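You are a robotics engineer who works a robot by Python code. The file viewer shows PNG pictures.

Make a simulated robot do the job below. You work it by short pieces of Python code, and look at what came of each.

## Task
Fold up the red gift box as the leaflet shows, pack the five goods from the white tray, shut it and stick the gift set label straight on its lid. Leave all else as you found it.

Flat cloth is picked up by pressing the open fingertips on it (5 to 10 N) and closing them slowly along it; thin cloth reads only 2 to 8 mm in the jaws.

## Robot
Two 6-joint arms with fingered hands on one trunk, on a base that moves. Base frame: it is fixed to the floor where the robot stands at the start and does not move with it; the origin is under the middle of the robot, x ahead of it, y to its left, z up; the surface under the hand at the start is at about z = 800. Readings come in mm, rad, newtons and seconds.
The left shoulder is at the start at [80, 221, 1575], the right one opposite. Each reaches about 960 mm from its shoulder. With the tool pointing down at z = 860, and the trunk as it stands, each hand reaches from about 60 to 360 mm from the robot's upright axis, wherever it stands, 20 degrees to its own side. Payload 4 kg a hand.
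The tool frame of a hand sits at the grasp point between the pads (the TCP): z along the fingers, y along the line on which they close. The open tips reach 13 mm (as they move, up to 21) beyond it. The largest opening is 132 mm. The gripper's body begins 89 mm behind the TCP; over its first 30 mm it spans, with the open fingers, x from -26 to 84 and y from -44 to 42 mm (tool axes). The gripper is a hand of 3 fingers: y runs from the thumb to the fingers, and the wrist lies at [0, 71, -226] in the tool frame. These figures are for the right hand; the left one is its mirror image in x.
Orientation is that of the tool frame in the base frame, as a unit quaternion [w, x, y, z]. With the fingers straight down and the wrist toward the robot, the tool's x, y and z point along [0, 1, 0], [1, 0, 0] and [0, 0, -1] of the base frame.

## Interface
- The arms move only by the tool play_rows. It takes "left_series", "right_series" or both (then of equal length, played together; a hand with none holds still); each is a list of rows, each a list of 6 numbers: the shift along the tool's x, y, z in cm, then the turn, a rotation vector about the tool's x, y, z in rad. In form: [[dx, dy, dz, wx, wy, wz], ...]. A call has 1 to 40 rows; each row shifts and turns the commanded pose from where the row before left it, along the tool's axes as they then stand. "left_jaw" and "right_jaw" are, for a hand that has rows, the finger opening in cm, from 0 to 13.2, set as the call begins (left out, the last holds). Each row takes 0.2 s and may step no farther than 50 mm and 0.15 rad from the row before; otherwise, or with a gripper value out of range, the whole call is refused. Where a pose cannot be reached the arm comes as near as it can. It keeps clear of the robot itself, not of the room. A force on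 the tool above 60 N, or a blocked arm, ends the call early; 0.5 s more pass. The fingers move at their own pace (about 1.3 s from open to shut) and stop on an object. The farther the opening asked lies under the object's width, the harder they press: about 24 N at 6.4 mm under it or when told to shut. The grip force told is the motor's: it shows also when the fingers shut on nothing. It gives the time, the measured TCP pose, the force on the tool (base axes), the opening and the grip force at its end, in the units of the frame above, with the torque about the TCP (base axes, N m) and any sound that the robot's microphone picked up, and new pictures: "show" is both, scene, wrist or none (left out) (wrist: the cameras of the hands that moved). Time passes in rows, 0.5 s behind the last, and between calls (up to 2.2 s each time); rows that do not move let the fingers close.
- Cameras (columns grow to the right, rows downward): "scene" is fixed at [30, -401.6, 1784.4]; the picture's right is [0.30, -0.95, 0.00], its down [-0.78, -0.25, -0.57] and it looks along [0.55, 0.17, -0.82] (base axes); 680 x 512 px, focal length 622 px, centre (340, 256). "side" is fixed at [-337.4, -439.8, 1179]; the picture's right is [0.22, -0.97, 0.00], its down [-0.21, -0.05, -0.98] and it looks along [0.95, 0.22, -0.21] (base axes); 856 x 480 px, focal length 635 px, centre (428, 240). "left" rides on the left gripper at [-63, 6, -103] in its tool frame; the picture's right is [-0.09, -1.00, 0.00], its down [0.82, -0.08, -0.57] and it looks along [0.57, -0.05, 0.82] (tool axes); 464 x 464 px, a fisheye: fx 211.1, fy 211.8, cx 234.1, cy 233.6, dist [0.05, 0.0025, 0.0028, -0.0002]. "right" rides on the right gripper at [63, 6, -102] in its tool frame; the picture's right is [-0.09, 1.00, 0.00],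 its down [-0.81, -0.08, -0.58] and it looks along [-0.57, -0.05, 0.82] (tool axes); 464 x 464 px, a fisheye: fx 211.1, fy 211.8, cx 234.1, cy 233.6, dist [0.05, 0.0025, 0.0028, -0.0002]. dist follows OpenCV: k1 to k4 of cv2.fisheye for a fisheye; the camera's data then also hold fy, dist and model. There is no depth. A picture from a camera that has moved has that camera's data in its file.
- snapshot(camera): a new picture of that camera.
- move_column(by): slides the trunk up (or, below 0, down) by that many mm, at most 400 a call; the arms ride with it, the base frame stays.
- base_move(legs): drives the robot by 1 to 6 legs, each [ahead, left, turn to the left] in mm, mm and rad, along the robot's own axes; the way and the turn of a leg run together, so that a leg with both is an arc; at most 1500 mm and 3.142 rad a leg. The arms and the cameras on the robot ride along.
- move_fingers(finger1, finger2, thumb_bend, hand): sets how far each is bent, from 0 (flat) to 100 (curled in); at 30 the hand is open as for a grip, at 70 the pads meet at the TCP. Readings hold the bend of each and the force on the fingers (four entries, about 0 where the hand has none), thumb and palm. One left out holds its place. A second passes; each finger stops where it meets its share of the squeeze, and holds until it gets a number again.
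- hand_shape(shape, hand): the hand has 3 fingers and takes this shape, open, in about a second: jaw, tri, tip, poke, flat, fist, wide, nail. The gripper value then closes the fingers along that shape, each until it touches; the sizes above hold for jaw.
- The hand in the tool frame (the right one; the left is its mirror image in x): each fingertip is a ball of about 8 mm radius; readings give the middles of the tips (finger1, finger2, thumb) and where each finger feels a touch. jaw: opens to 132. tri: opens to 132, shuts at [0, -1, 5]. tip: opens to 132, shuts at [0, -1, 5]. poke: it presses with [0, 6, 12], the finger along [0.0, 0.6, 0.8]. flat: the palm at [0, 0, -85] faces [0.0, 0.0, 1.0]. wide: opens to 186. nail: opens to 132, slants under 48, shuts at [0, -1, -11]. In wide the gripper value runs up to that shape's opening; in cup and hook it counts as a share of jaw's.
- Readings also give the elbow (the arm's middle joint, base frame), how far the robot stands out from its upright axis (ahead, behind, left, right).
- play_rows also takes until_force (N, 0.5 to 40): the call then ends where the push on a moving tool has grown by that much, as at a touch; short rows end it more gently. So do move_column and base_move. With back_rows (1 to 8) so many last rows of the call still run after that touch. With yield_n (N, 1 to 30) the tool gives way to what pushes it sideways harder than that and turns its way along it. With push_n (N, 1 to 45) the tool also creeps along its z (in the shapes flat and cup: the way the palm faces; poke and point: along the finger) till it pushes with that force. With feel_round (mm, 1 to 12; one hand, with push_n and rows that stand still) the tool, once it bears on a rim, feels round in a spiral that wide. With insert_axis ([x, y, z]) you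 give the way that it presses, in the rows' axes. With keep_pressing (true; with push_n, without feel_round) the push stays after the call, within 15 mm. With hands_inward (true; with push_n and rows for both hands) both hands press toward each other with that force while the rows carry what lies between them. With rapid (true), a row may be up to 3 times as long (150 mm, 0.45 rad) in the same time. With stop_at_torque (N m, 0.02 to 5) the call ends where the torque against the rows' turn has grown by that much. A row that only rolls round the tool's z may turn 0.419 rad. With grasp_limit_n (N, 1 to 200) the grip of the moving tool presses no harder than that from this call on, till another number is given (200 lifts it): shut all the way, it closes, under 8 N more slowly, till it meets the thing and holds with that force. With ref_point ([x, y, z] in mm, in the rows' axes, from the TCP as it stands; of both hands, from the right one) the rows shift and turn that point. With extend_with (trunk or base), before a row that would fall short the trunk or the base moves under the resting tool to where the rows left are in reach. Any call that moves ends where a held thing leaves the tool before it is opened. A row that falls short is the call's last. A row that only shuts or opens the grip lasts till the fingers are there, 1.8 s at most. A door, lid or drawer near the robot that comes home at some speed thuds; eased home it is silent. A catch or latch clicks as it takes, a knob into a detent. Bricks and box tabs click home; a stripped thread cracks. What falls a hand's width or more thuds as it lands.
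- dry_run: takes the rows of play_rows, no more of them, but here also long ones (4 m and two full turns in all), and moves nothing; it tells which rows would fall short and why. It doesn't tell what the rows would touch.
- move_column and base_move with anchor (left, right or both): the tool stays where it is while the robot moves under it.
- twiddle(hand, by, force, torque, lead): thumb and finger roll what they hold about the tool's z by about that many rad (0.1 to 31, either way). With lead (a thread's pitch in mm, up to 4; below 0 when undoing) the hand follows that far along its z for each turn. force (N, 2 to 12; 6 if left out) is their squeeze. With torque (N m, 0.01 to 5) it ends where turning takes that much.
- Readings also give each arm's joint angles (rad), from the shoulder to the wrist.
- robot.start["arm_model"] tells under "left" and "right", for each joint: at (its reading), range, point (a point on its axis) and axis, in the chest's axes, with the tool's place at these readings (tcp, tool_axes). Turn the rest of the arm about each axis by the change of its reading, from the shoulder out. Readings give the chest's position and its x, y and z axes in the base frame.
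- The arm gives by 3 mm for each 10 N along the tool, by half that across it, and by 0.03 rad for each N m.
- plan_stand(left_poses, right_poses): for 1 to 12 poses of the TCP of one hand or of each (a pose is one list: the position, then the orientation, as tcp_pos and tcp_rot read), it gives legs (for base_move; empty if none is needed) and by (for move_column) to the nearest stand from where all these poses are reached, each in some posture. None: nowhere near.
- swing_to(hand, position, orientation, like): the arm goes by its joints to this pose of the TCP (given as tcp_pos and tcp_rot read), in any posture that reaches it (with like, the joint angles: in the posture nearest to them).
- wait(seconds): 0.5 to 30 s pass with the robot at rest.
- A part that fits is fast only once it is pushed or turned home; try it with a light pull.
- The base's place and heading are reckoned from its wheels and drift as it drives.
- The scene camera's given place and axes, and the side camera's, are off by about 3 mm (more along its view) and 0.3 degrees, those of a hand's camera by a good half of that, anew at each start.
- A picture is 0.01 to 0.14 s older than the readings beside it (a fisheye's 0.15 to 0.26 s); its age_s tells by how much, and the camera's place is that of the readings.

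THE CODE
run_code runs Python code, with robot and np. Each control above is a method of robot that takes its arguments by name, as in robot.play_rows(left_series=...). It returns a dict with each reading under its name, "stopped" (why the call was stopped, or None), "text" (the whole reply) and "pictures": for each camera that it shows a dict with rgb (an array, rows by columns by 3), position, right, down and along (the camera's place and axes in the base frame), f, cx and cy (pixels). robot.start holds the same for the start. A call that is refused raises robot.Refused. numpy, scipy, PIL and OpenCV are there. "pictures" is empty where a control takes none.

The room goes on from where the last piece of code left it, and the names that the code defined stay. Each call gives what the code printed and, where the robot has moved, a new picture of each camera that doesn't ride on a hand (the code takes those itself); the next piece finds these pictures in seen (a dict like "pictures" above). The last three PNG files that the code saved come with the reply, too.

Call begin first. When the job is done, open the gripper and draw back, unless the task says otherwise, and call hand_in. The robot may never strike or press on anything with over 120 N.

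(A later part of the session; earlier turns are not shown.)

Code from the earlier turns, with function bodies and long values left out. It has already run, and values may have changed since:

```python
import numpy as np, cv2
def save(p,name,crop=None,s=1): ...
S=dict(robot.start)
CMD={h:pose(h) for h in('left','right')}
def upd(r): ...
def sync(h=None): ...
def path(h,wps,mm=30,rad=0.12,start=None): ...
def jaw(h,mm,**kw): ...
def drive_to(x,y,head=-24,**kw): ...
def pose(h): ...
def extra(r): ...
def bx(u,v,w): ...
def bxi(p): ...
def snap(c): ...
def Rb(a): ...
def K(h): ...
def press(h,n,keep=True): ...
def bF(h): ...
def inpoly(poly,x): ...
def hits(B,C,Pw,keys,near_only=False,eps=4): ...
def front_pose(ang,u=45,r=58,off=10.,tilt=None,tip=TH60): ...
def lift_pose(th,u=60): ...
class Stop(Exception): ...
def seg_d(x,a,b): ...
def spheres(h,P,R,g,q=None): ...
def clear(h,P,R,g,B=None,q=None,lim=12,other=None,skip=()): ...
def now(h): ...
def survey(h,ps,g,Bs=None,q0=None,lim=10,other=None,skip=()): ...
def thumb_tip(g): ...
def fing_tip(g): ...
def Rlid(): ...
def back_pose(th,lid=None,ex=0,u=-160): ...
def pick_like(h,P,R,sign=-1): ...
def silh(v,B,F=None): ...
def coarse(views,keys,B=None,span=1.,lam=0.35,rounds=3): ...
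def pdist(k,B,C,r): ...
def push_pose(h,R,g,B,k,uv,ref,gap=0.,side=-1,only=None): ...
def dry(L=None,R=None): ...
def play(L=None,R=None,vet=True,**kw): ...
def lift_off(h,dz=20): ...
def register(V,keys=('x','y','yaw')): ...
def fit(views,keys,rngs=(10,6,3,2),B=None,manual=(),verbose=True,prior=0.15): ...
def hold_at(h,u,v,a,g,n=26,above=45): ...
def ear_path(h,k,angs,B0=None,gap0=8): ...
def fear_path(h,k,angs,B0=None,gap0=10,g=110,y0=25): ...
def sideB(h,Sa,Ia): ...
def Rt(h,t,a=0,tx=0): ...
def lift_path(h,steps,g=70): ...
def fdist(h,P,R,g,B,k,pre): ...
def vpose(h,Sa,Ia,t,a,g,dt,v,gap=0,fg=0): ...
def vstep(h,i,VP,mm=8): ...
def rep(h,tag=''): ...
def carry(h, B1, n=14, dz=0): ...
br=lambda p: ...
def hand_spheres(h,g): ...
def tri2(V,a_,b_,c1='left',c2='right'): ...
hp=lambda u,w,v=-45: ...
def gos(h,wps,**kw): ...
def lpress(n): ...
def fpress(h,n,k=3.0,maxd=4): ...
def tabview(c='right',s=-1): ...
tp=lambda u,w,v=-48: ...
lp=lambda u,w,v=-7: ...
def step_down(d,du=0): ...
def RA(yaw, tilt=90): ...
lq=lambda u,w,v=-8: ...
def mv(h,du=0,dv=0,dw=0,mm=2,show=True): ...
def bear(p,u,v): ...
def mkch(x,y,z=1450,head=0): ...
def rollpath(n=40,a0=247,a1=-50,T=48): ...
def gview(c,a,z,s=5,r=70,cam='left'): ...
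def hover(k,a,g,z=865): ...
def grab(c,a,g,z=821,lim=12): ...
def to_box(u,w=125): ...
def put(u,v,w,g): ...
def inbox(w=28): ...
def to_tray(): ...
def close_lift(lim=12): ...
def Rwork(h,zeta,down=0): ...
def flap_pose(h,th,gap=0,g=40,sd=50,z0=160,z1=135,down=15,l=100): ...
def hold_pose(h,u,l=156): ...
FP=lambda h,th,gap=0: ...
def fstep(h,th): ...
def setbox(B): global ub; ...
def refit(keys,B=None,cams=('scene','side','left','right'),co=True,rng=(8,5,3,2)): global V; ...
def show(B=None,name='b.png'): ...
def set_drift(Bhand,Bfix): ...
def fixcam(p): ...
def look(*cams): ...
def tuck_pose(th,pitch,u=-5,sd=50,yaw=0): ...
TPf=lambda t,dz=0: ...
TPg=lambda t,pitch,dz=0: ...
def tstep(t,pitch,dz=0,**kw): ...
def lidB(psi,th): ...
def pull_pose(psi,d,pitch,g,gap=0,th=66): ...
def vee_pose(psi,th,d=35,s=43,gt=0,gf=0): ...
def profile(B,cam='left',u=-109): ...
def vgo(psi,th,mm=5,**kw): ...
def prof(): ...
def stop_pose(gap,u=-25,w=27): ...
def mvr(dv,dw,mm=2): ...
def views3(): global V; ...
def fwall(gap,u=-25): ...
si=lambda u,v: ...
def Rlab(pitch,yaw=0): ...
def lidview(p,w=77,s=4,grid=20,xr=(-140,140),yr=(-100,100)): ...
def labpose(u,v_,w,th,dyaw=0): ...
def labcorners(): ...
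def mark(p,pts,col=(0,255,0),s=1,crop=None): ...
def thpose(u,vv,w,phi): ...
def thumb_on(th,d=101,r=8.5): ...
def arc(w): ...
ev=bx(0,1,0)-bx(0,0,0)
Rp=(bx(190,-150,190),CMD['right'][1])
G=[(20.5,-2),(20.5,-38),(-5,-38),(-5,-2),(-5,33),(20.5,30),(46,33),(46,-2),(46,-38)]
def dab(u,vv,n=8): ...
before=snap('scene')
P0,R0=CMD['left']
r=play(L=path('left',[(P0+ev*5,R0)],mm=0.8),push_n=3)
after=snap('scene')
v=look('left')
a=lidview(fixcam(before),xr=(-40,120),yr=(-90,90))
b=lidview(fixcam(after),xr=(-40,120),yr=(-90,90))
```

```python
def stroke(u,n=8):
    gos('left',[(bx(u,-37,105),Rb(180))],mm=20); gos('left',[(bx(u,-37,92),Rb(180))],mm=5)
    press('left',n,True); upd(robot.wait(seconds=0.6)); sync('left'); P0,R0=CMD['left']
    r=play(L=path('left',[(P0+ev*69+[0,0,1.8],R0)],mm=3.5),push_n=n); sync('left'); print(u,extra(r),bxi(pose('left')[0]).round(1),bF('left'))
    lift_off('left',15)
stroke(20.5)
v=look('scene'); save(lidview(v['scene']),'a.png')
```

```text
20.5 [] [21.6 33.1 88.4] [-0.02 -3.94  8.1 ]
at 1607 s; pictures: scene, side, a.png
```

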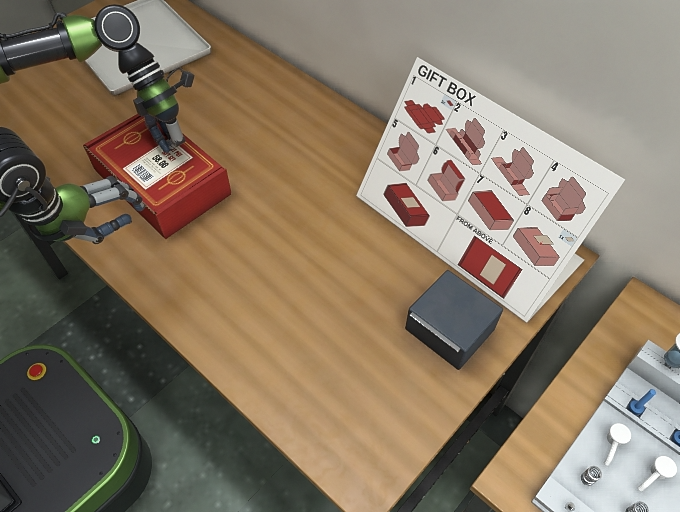

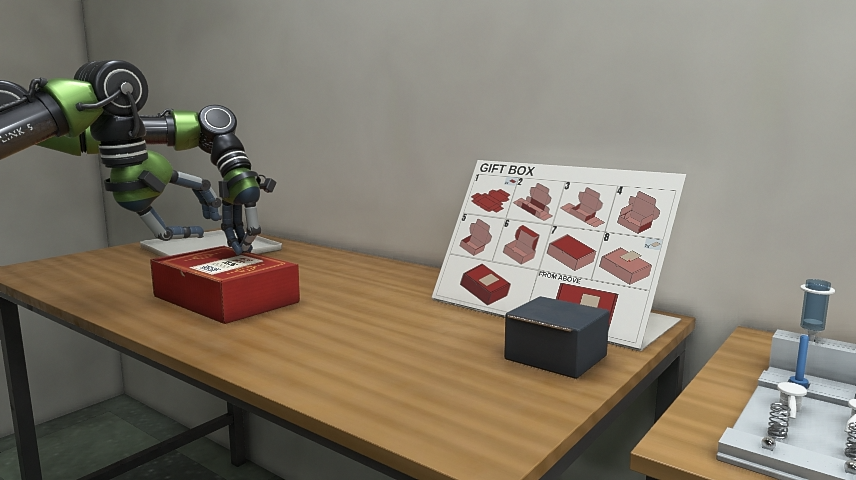

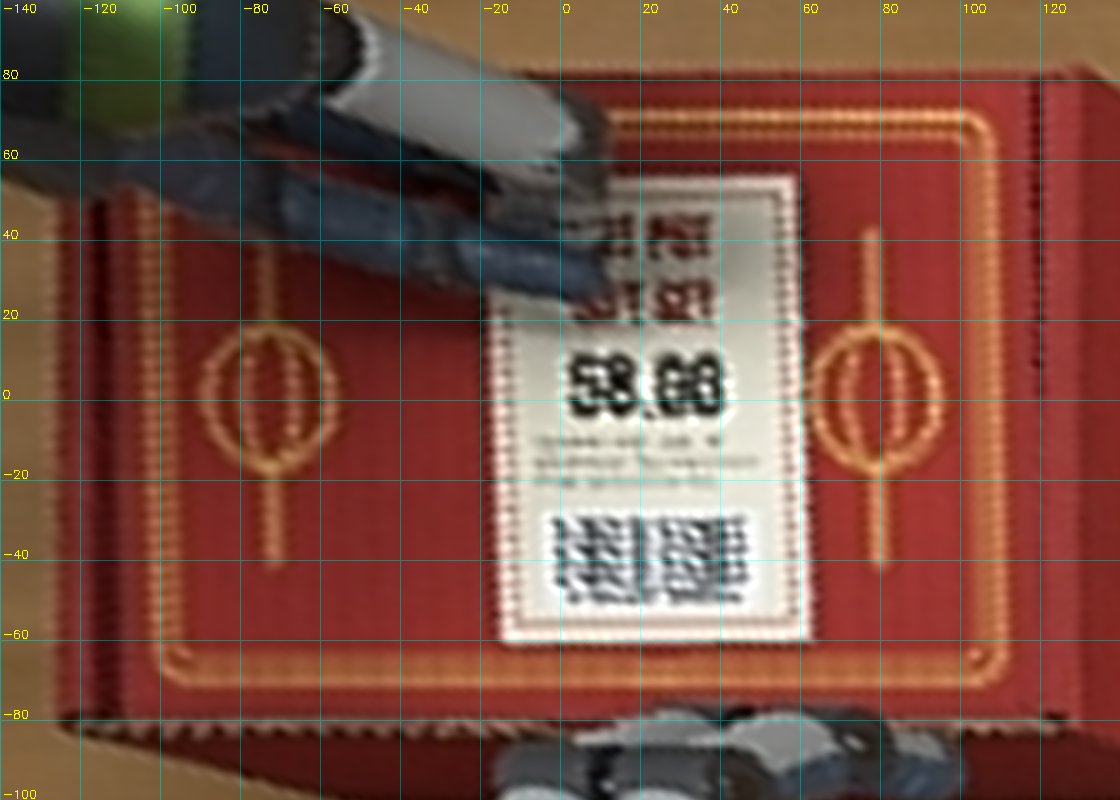

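```python
for u in (6,35,-8,48): stroke(u)
gos('left',[(bx(20,0,135),Rb(180))],mm=20)
v=look('scene','side'); save(lidview(v['scene']),'a.png'); save(v['side'],'c.png',s=6,crop=(140,220,310,330))
```

```text
6 [] [ 8.8 32.4 87.8] [ 0.64 -2.37  7.4 ]
35 [] [35.  33.2 87.3] [-0.17 -1.88  6.5 ]
-8 [] [-8.5 32.8 88. ] [-0.26 -1.7   8.  ]
48 [] [49.8 31.  87.3] [-0.12 -2.42  8.6 ]
at 1648 s; pictures: scene, side, a.png, c.png
```

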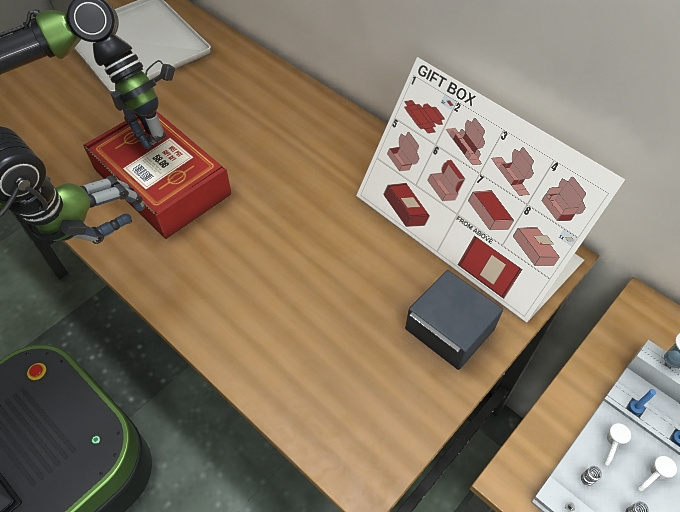

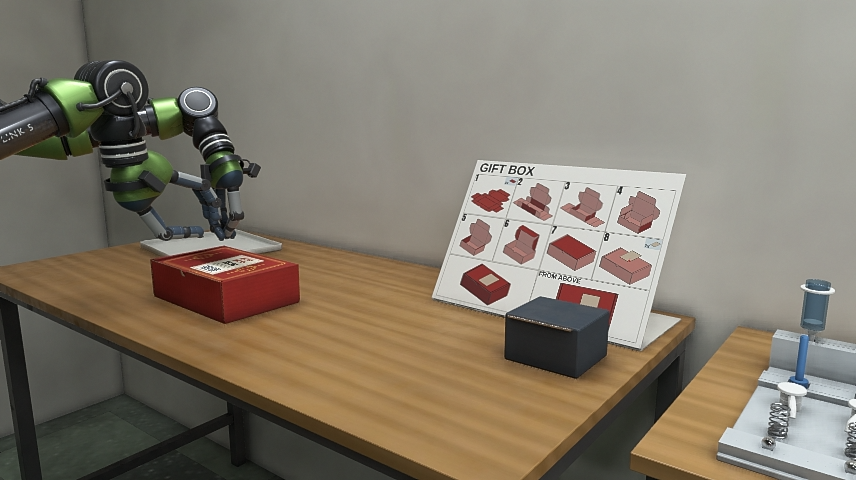

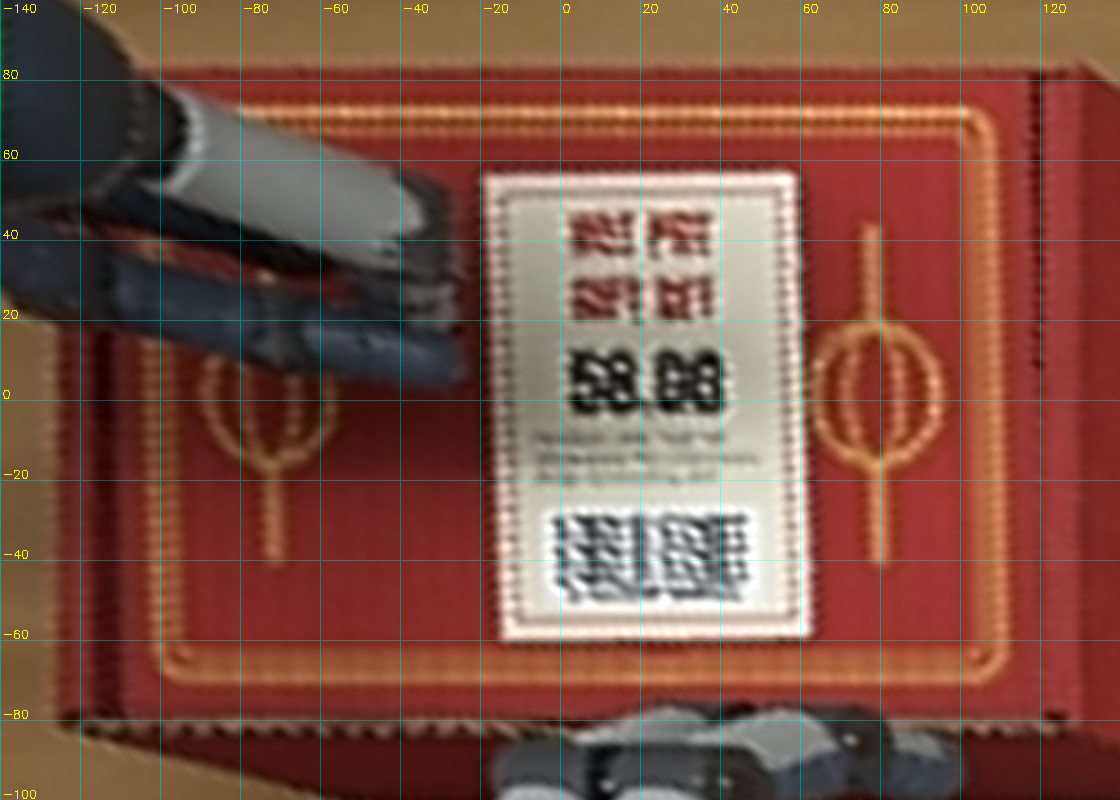

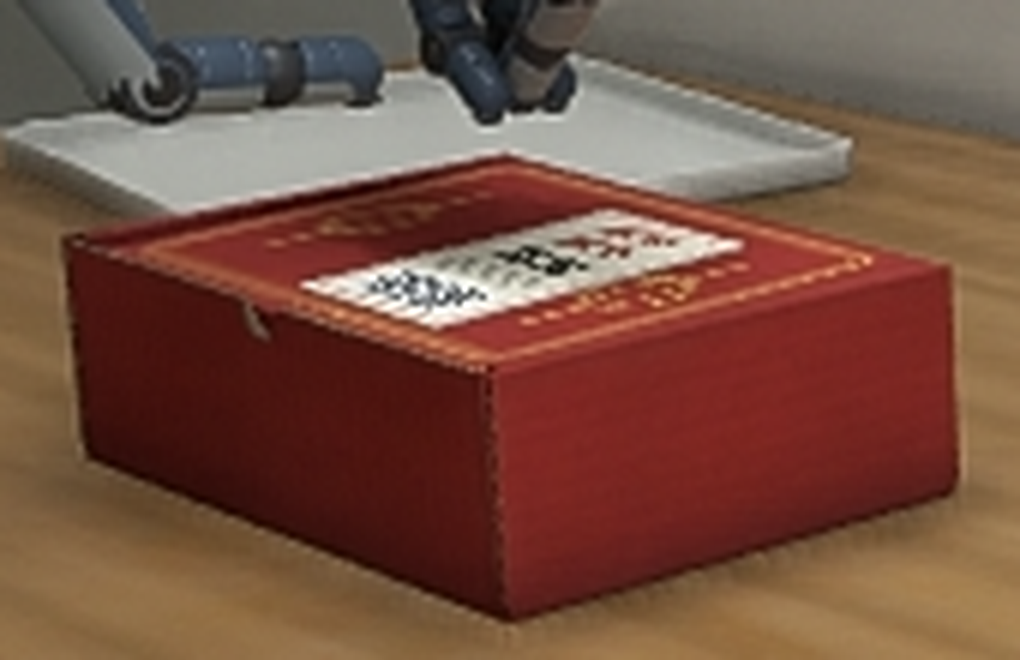

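```python
jaw('left',42); print(S['left_fingertips'])
gos('left',[(bx(19,0,94),Rb(180))],mm=8)
r=press('left',3,True); r=upd(robot.wait(seconds=0.7)); print(bxi(pose('left')[0]),r['left_mean force']); rep('left')
sync('left'); P0,R0=CMD['left']
r=play(L=path('left',[(P0-ev*5,R0)],mm=0.8),push_n=3); print(extra(r)); sync('left'); rep('left'); print(bxi(pose('left')[0]))
lift_off('left',20)
gos('left',[(bx(-55,-25,175),Rb(185))],mm=20); upd(robot.wait(seconds=1))
after=snap('scene'); v=look('left')
a=lidview(fixcam(before),xr=(-40,130),yr=(-90,90),s=3.6); b=lidview(fixcam(after),xr=(-40,130),yr=(-90,90),s=3.6)
save(np.hstack([a,b]),'a.png'); save(lidview(v['left']),'b.png')
```

```text
[[-11.9, 29.0, 4.5], [11.4, 28.7, 4.5], [-0.6, -29.8, 3.5]]
[18.59  0.77 91.7 ] [-0.78, 0.56, 2.76]
 gap 41.4 F [ 0.46 -1.56  3.5 ] Fo [ 0.45 -0.44 -0.3 ] [1.4, 0.0, 0.1, 0.1, 1.5, 0.0] [[-11.0, 12.0, 87.0], [-10.0, -11.0, 87.0], [48.0, 2.0, 88.0]] []
[]
 gap 43.6 F [0.31 0.72 4.5 ] Fo [ 0.09 -0.18 -0.6 ] [4.1, 0.1, 0.1, 0.0, 0.1, 0.1] [[-10.0, 9.0, 86.0], [-10.0, -14.0, 86.0], [50.0, -3.0, 87.0]] []
[18.66 -2.89 90.3 ]
at 1658 s; pictures: scene, side, a.png, b.png
```

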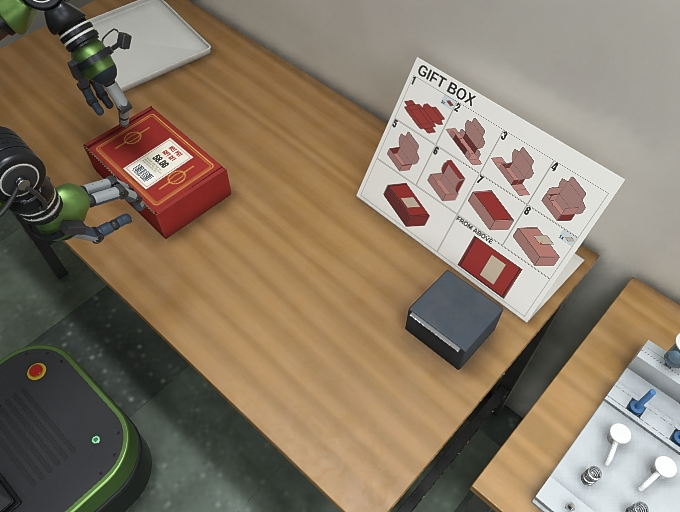

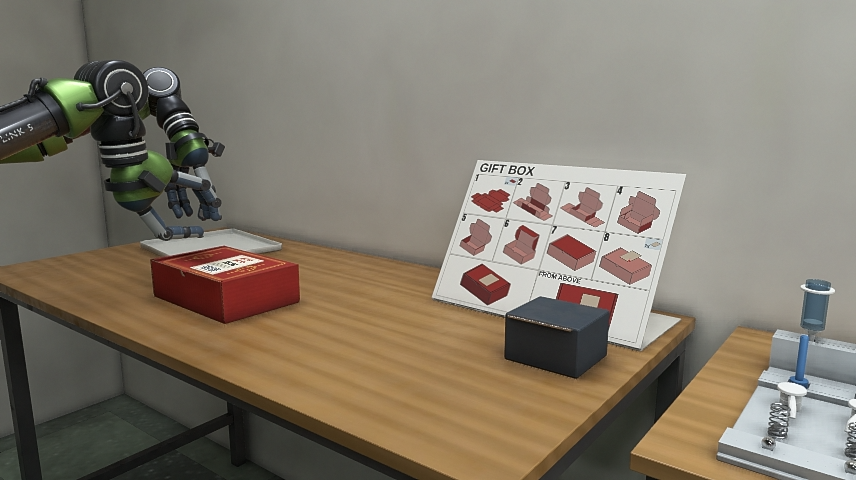

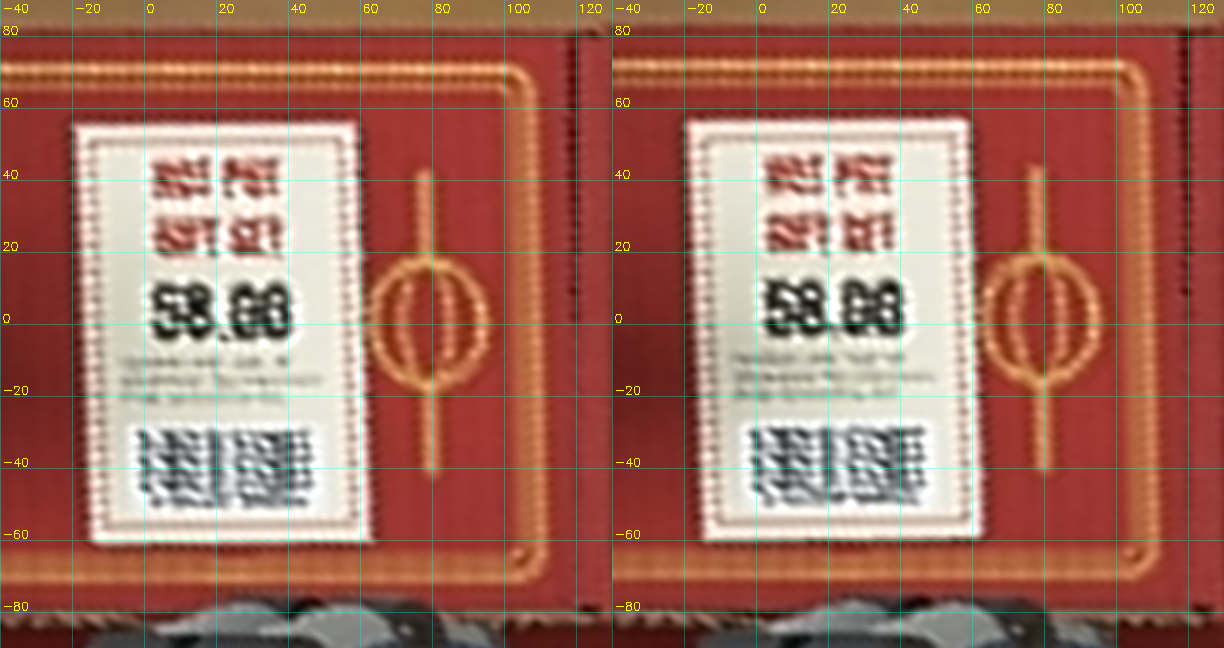

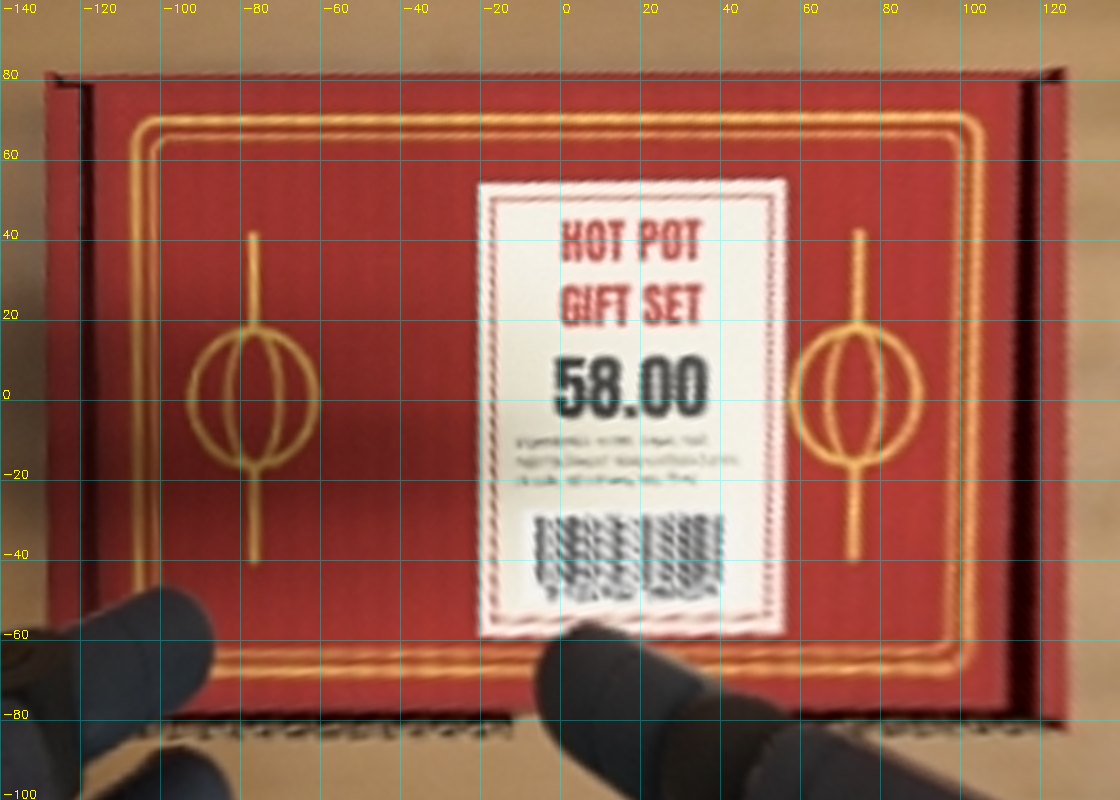

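```python
jaw('left',0)
gos('left',[(bx(20.5,0,120),Rb(180))],mm=20)
for u,vv in ((20.5,-1),(20.5,30),(20.5,-32)):
    dab(u,vv,13)
    if bxi(pose('left')[0])[2]<95: break
gos('left',[(bx(20.5,32,105),Rb(180))],mm=20); gos('left',[(bx(20.5,32,93),Rb(180))],mm=5)
press('left',8,True); upd(robot.wait(seconds=0.6)); sync('left'); P0,R0=CMD['left']
r=play(L=path('left',[(P0-ev*66-[0,0,1.5],R0)],mm=3.5),push_n=8); sync('left'); print(extra(r),bxi(pose('left')[0]).round(1),bF('left'))
lift_off('left',20)
gos('left',[(bx(-30,-75,185),Rb(185))],mm=20); upd(robot.wait(seconds=1))
v=look(); save(lidview(v['left']),'a.png'); save(lidview(v['scene']),'b.png'); save(v['side'],'c.png',s=6,crop=(140,220,310,330))
```

```text
(20.5, -1) [20.  -0.3 87.7] [-0.94, 5.34, 14.22] [] []
(20.5, 30) [21.  30.3 89. ] [-1.21, 5.03, 13.5] [] []
(20.5, -32) [ 19.7 -31.5  87.3] [-0.42, 5.19, 13.7] [] []
[] [ 21.3 -32.   86.4] [0.79 3.31 7.  ]
at 1693 s; pictures: scene, side, a.png, b.png, c.png
```

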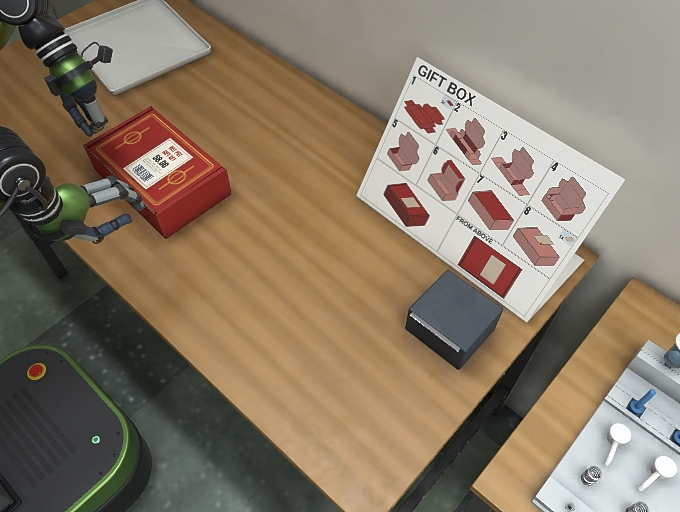

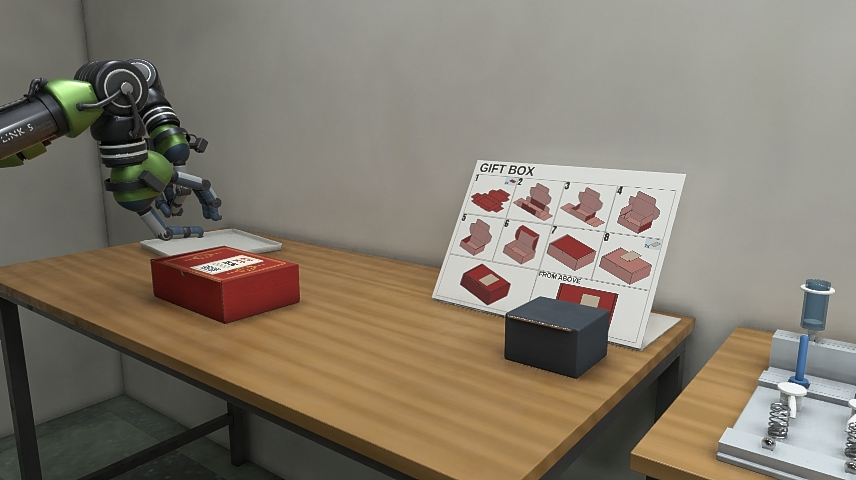

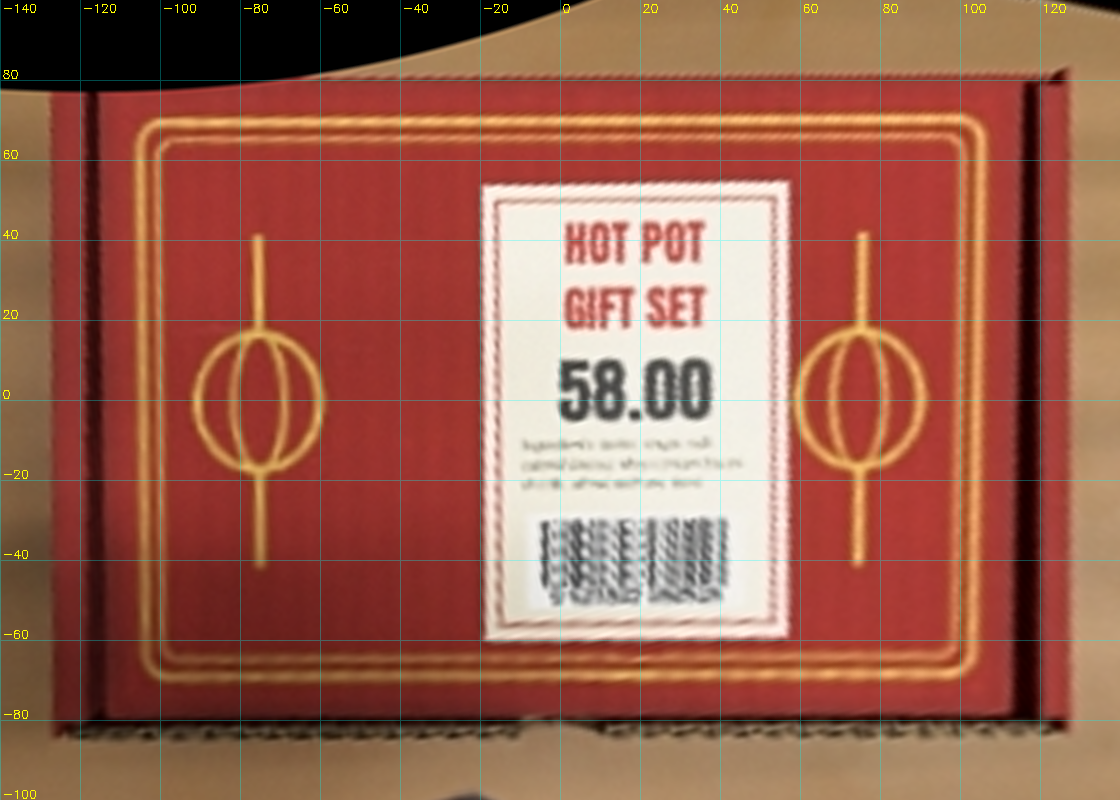

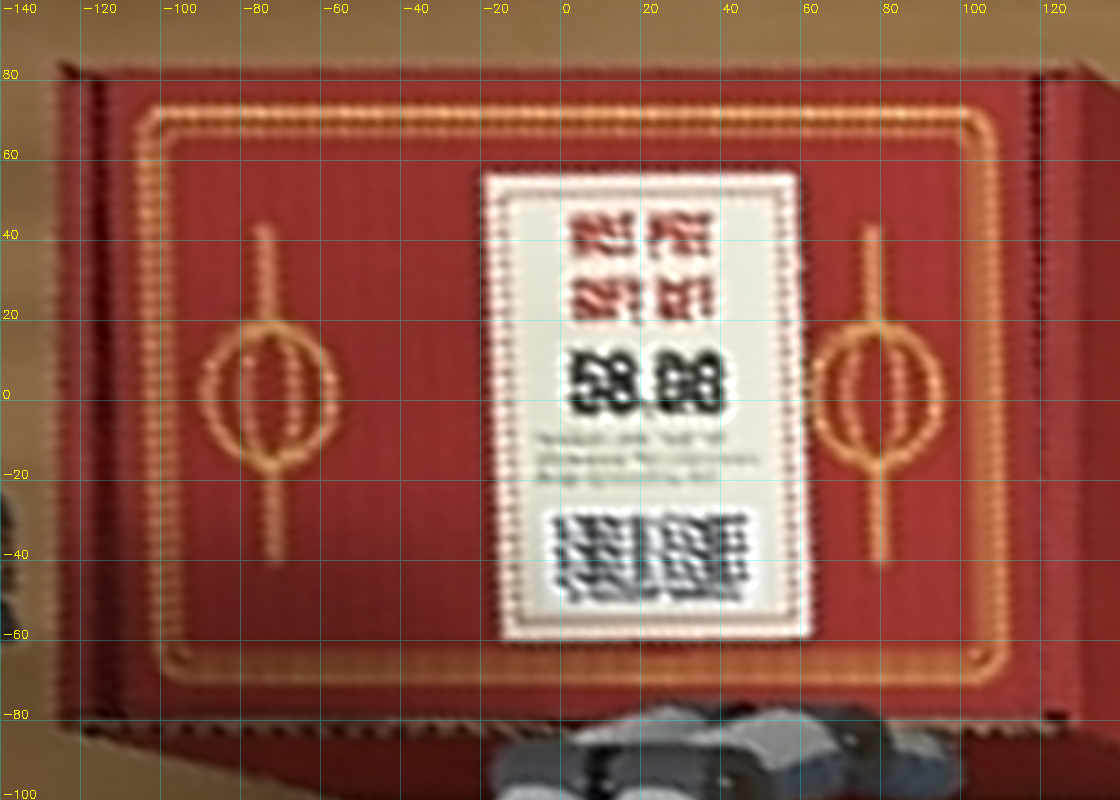

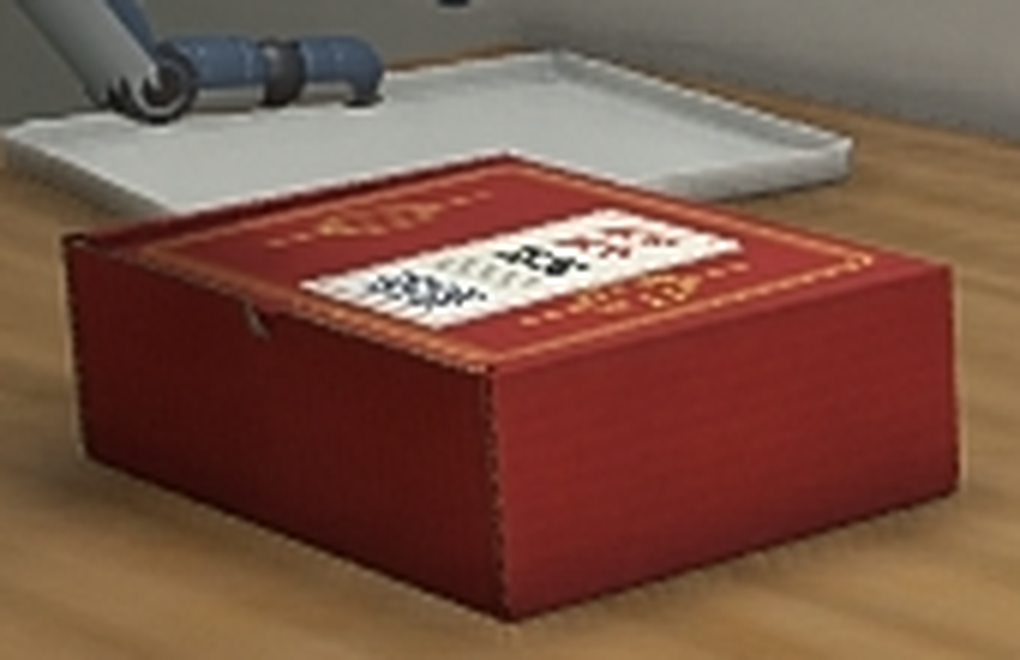

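```python
for h in ('left','right'):
    try: jaw(h,100,grasp_limit_n=200)
    except Stop as e: print(h,e); sync()
drive_to(-570,-200)
r=upd(robot.wait(seconds=10)); print(extra(r)); rep('left'); rep('right')
s0=robot.start['pictures']; a=snap('scene'); b=snap('side')
save(np.hstack([s0['scene']['rgb'],a['rgb']]),'a.png'); save(np.vstack([s0['side']['rgb'],b['rgb']]),'b.png')
save(np.hstack([cv2.resize(np.ascontiguousarray(b['rgb'][230:335,140:310]),None,fx=4,fy=4,interpolation=cv2.INTER_CUBIC),cv2.resize(np.ascontiguousarray(a['rgb'][100:240,75:240]),None,fx=3,fy=3,interpolation=cv2.INTER_CUBIC)]),'c.png')
```

```text
None [] [50.6, 599.1, -0.425] [-567.89 -197.45    0.  ]
[]
 gap 100.1 F [-0.98 -0.27  0.3 ] Fo [-0.14  0.27 -0.8 ] [0.0, 0.0, 0.0, 0.0, 0.0, 0.0] [[-80.0, -288.0, 181.0], [-78.0, -311.0, 181.0], [37.0, -289.0, 182.0]] []
 gap 100.7 F [-0.14  0.27 -0.8 ] Fo [-0.98 -0.27  0.3 ] [0.1, 0.1, 0.0, 0.0, 0.1, 0.0] [[188.0, -323.0, 231.0], [211.0, -323.0, 230.0], [195.0, -404.0, 147.0]] []
at 1706 s; pictures: scene, side, a.png, b.png, c.png
```

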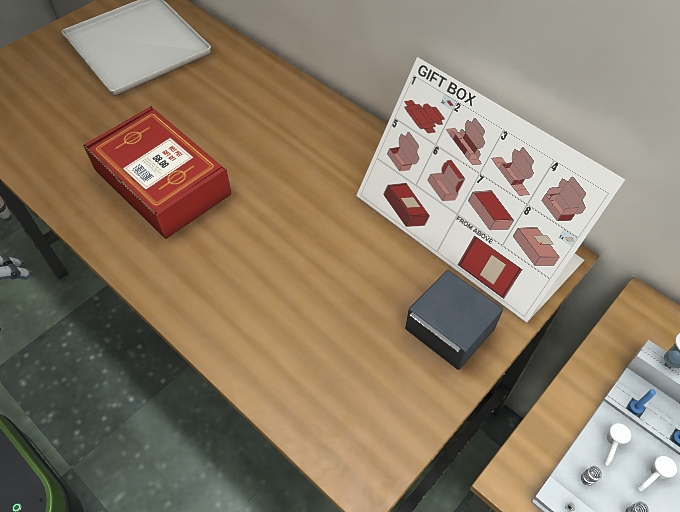

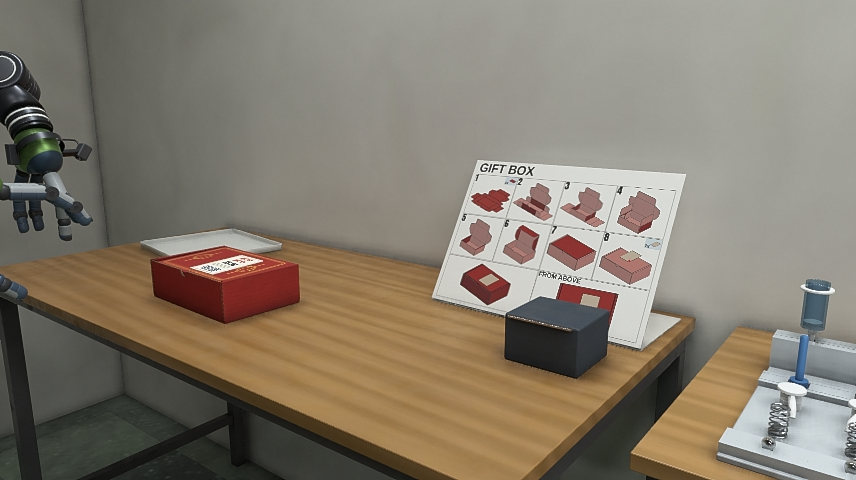

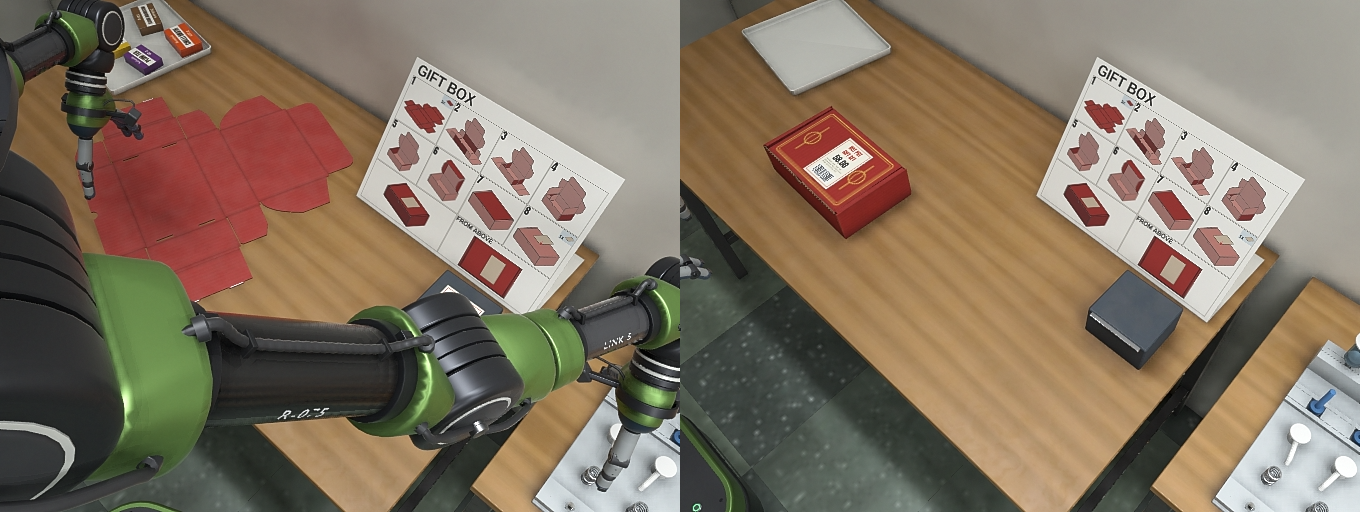

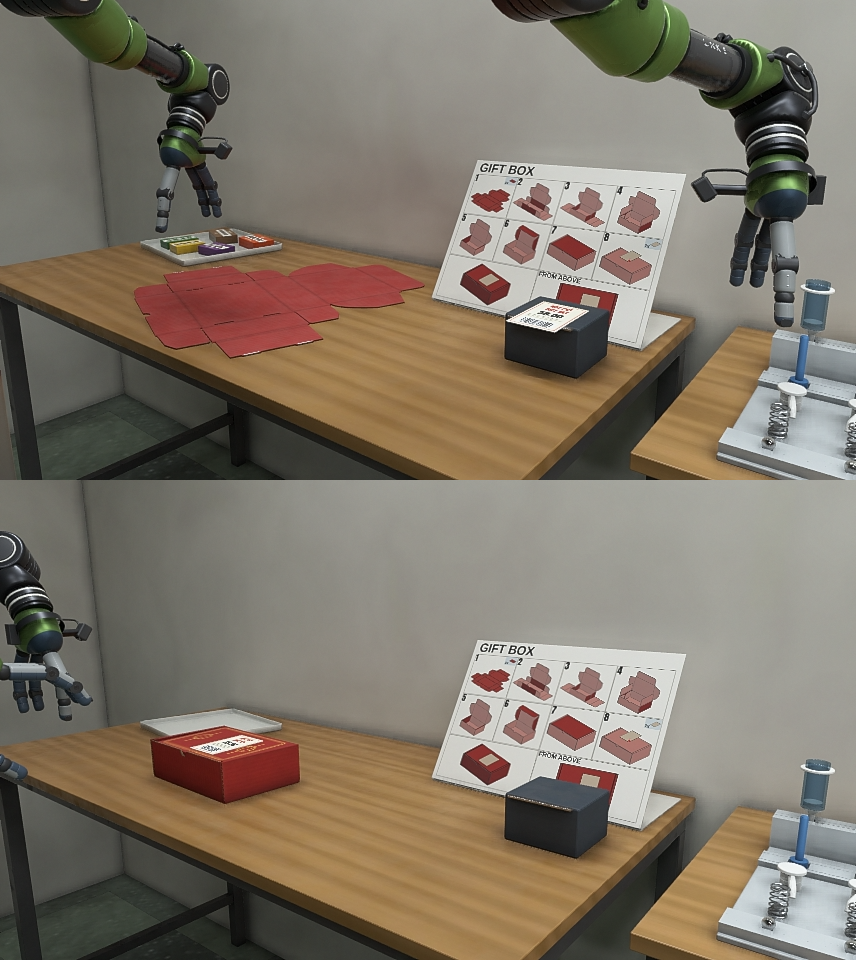

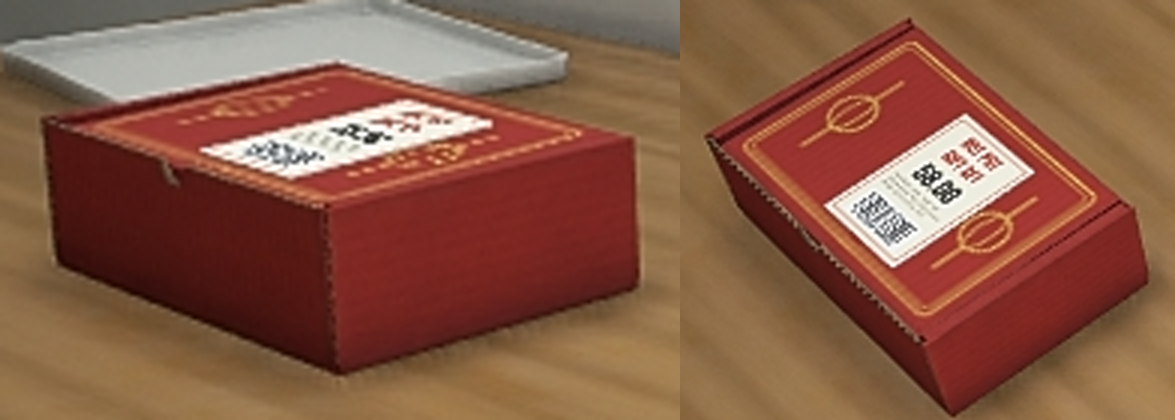

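Request:
hand_in()

```text
Handed in.
```

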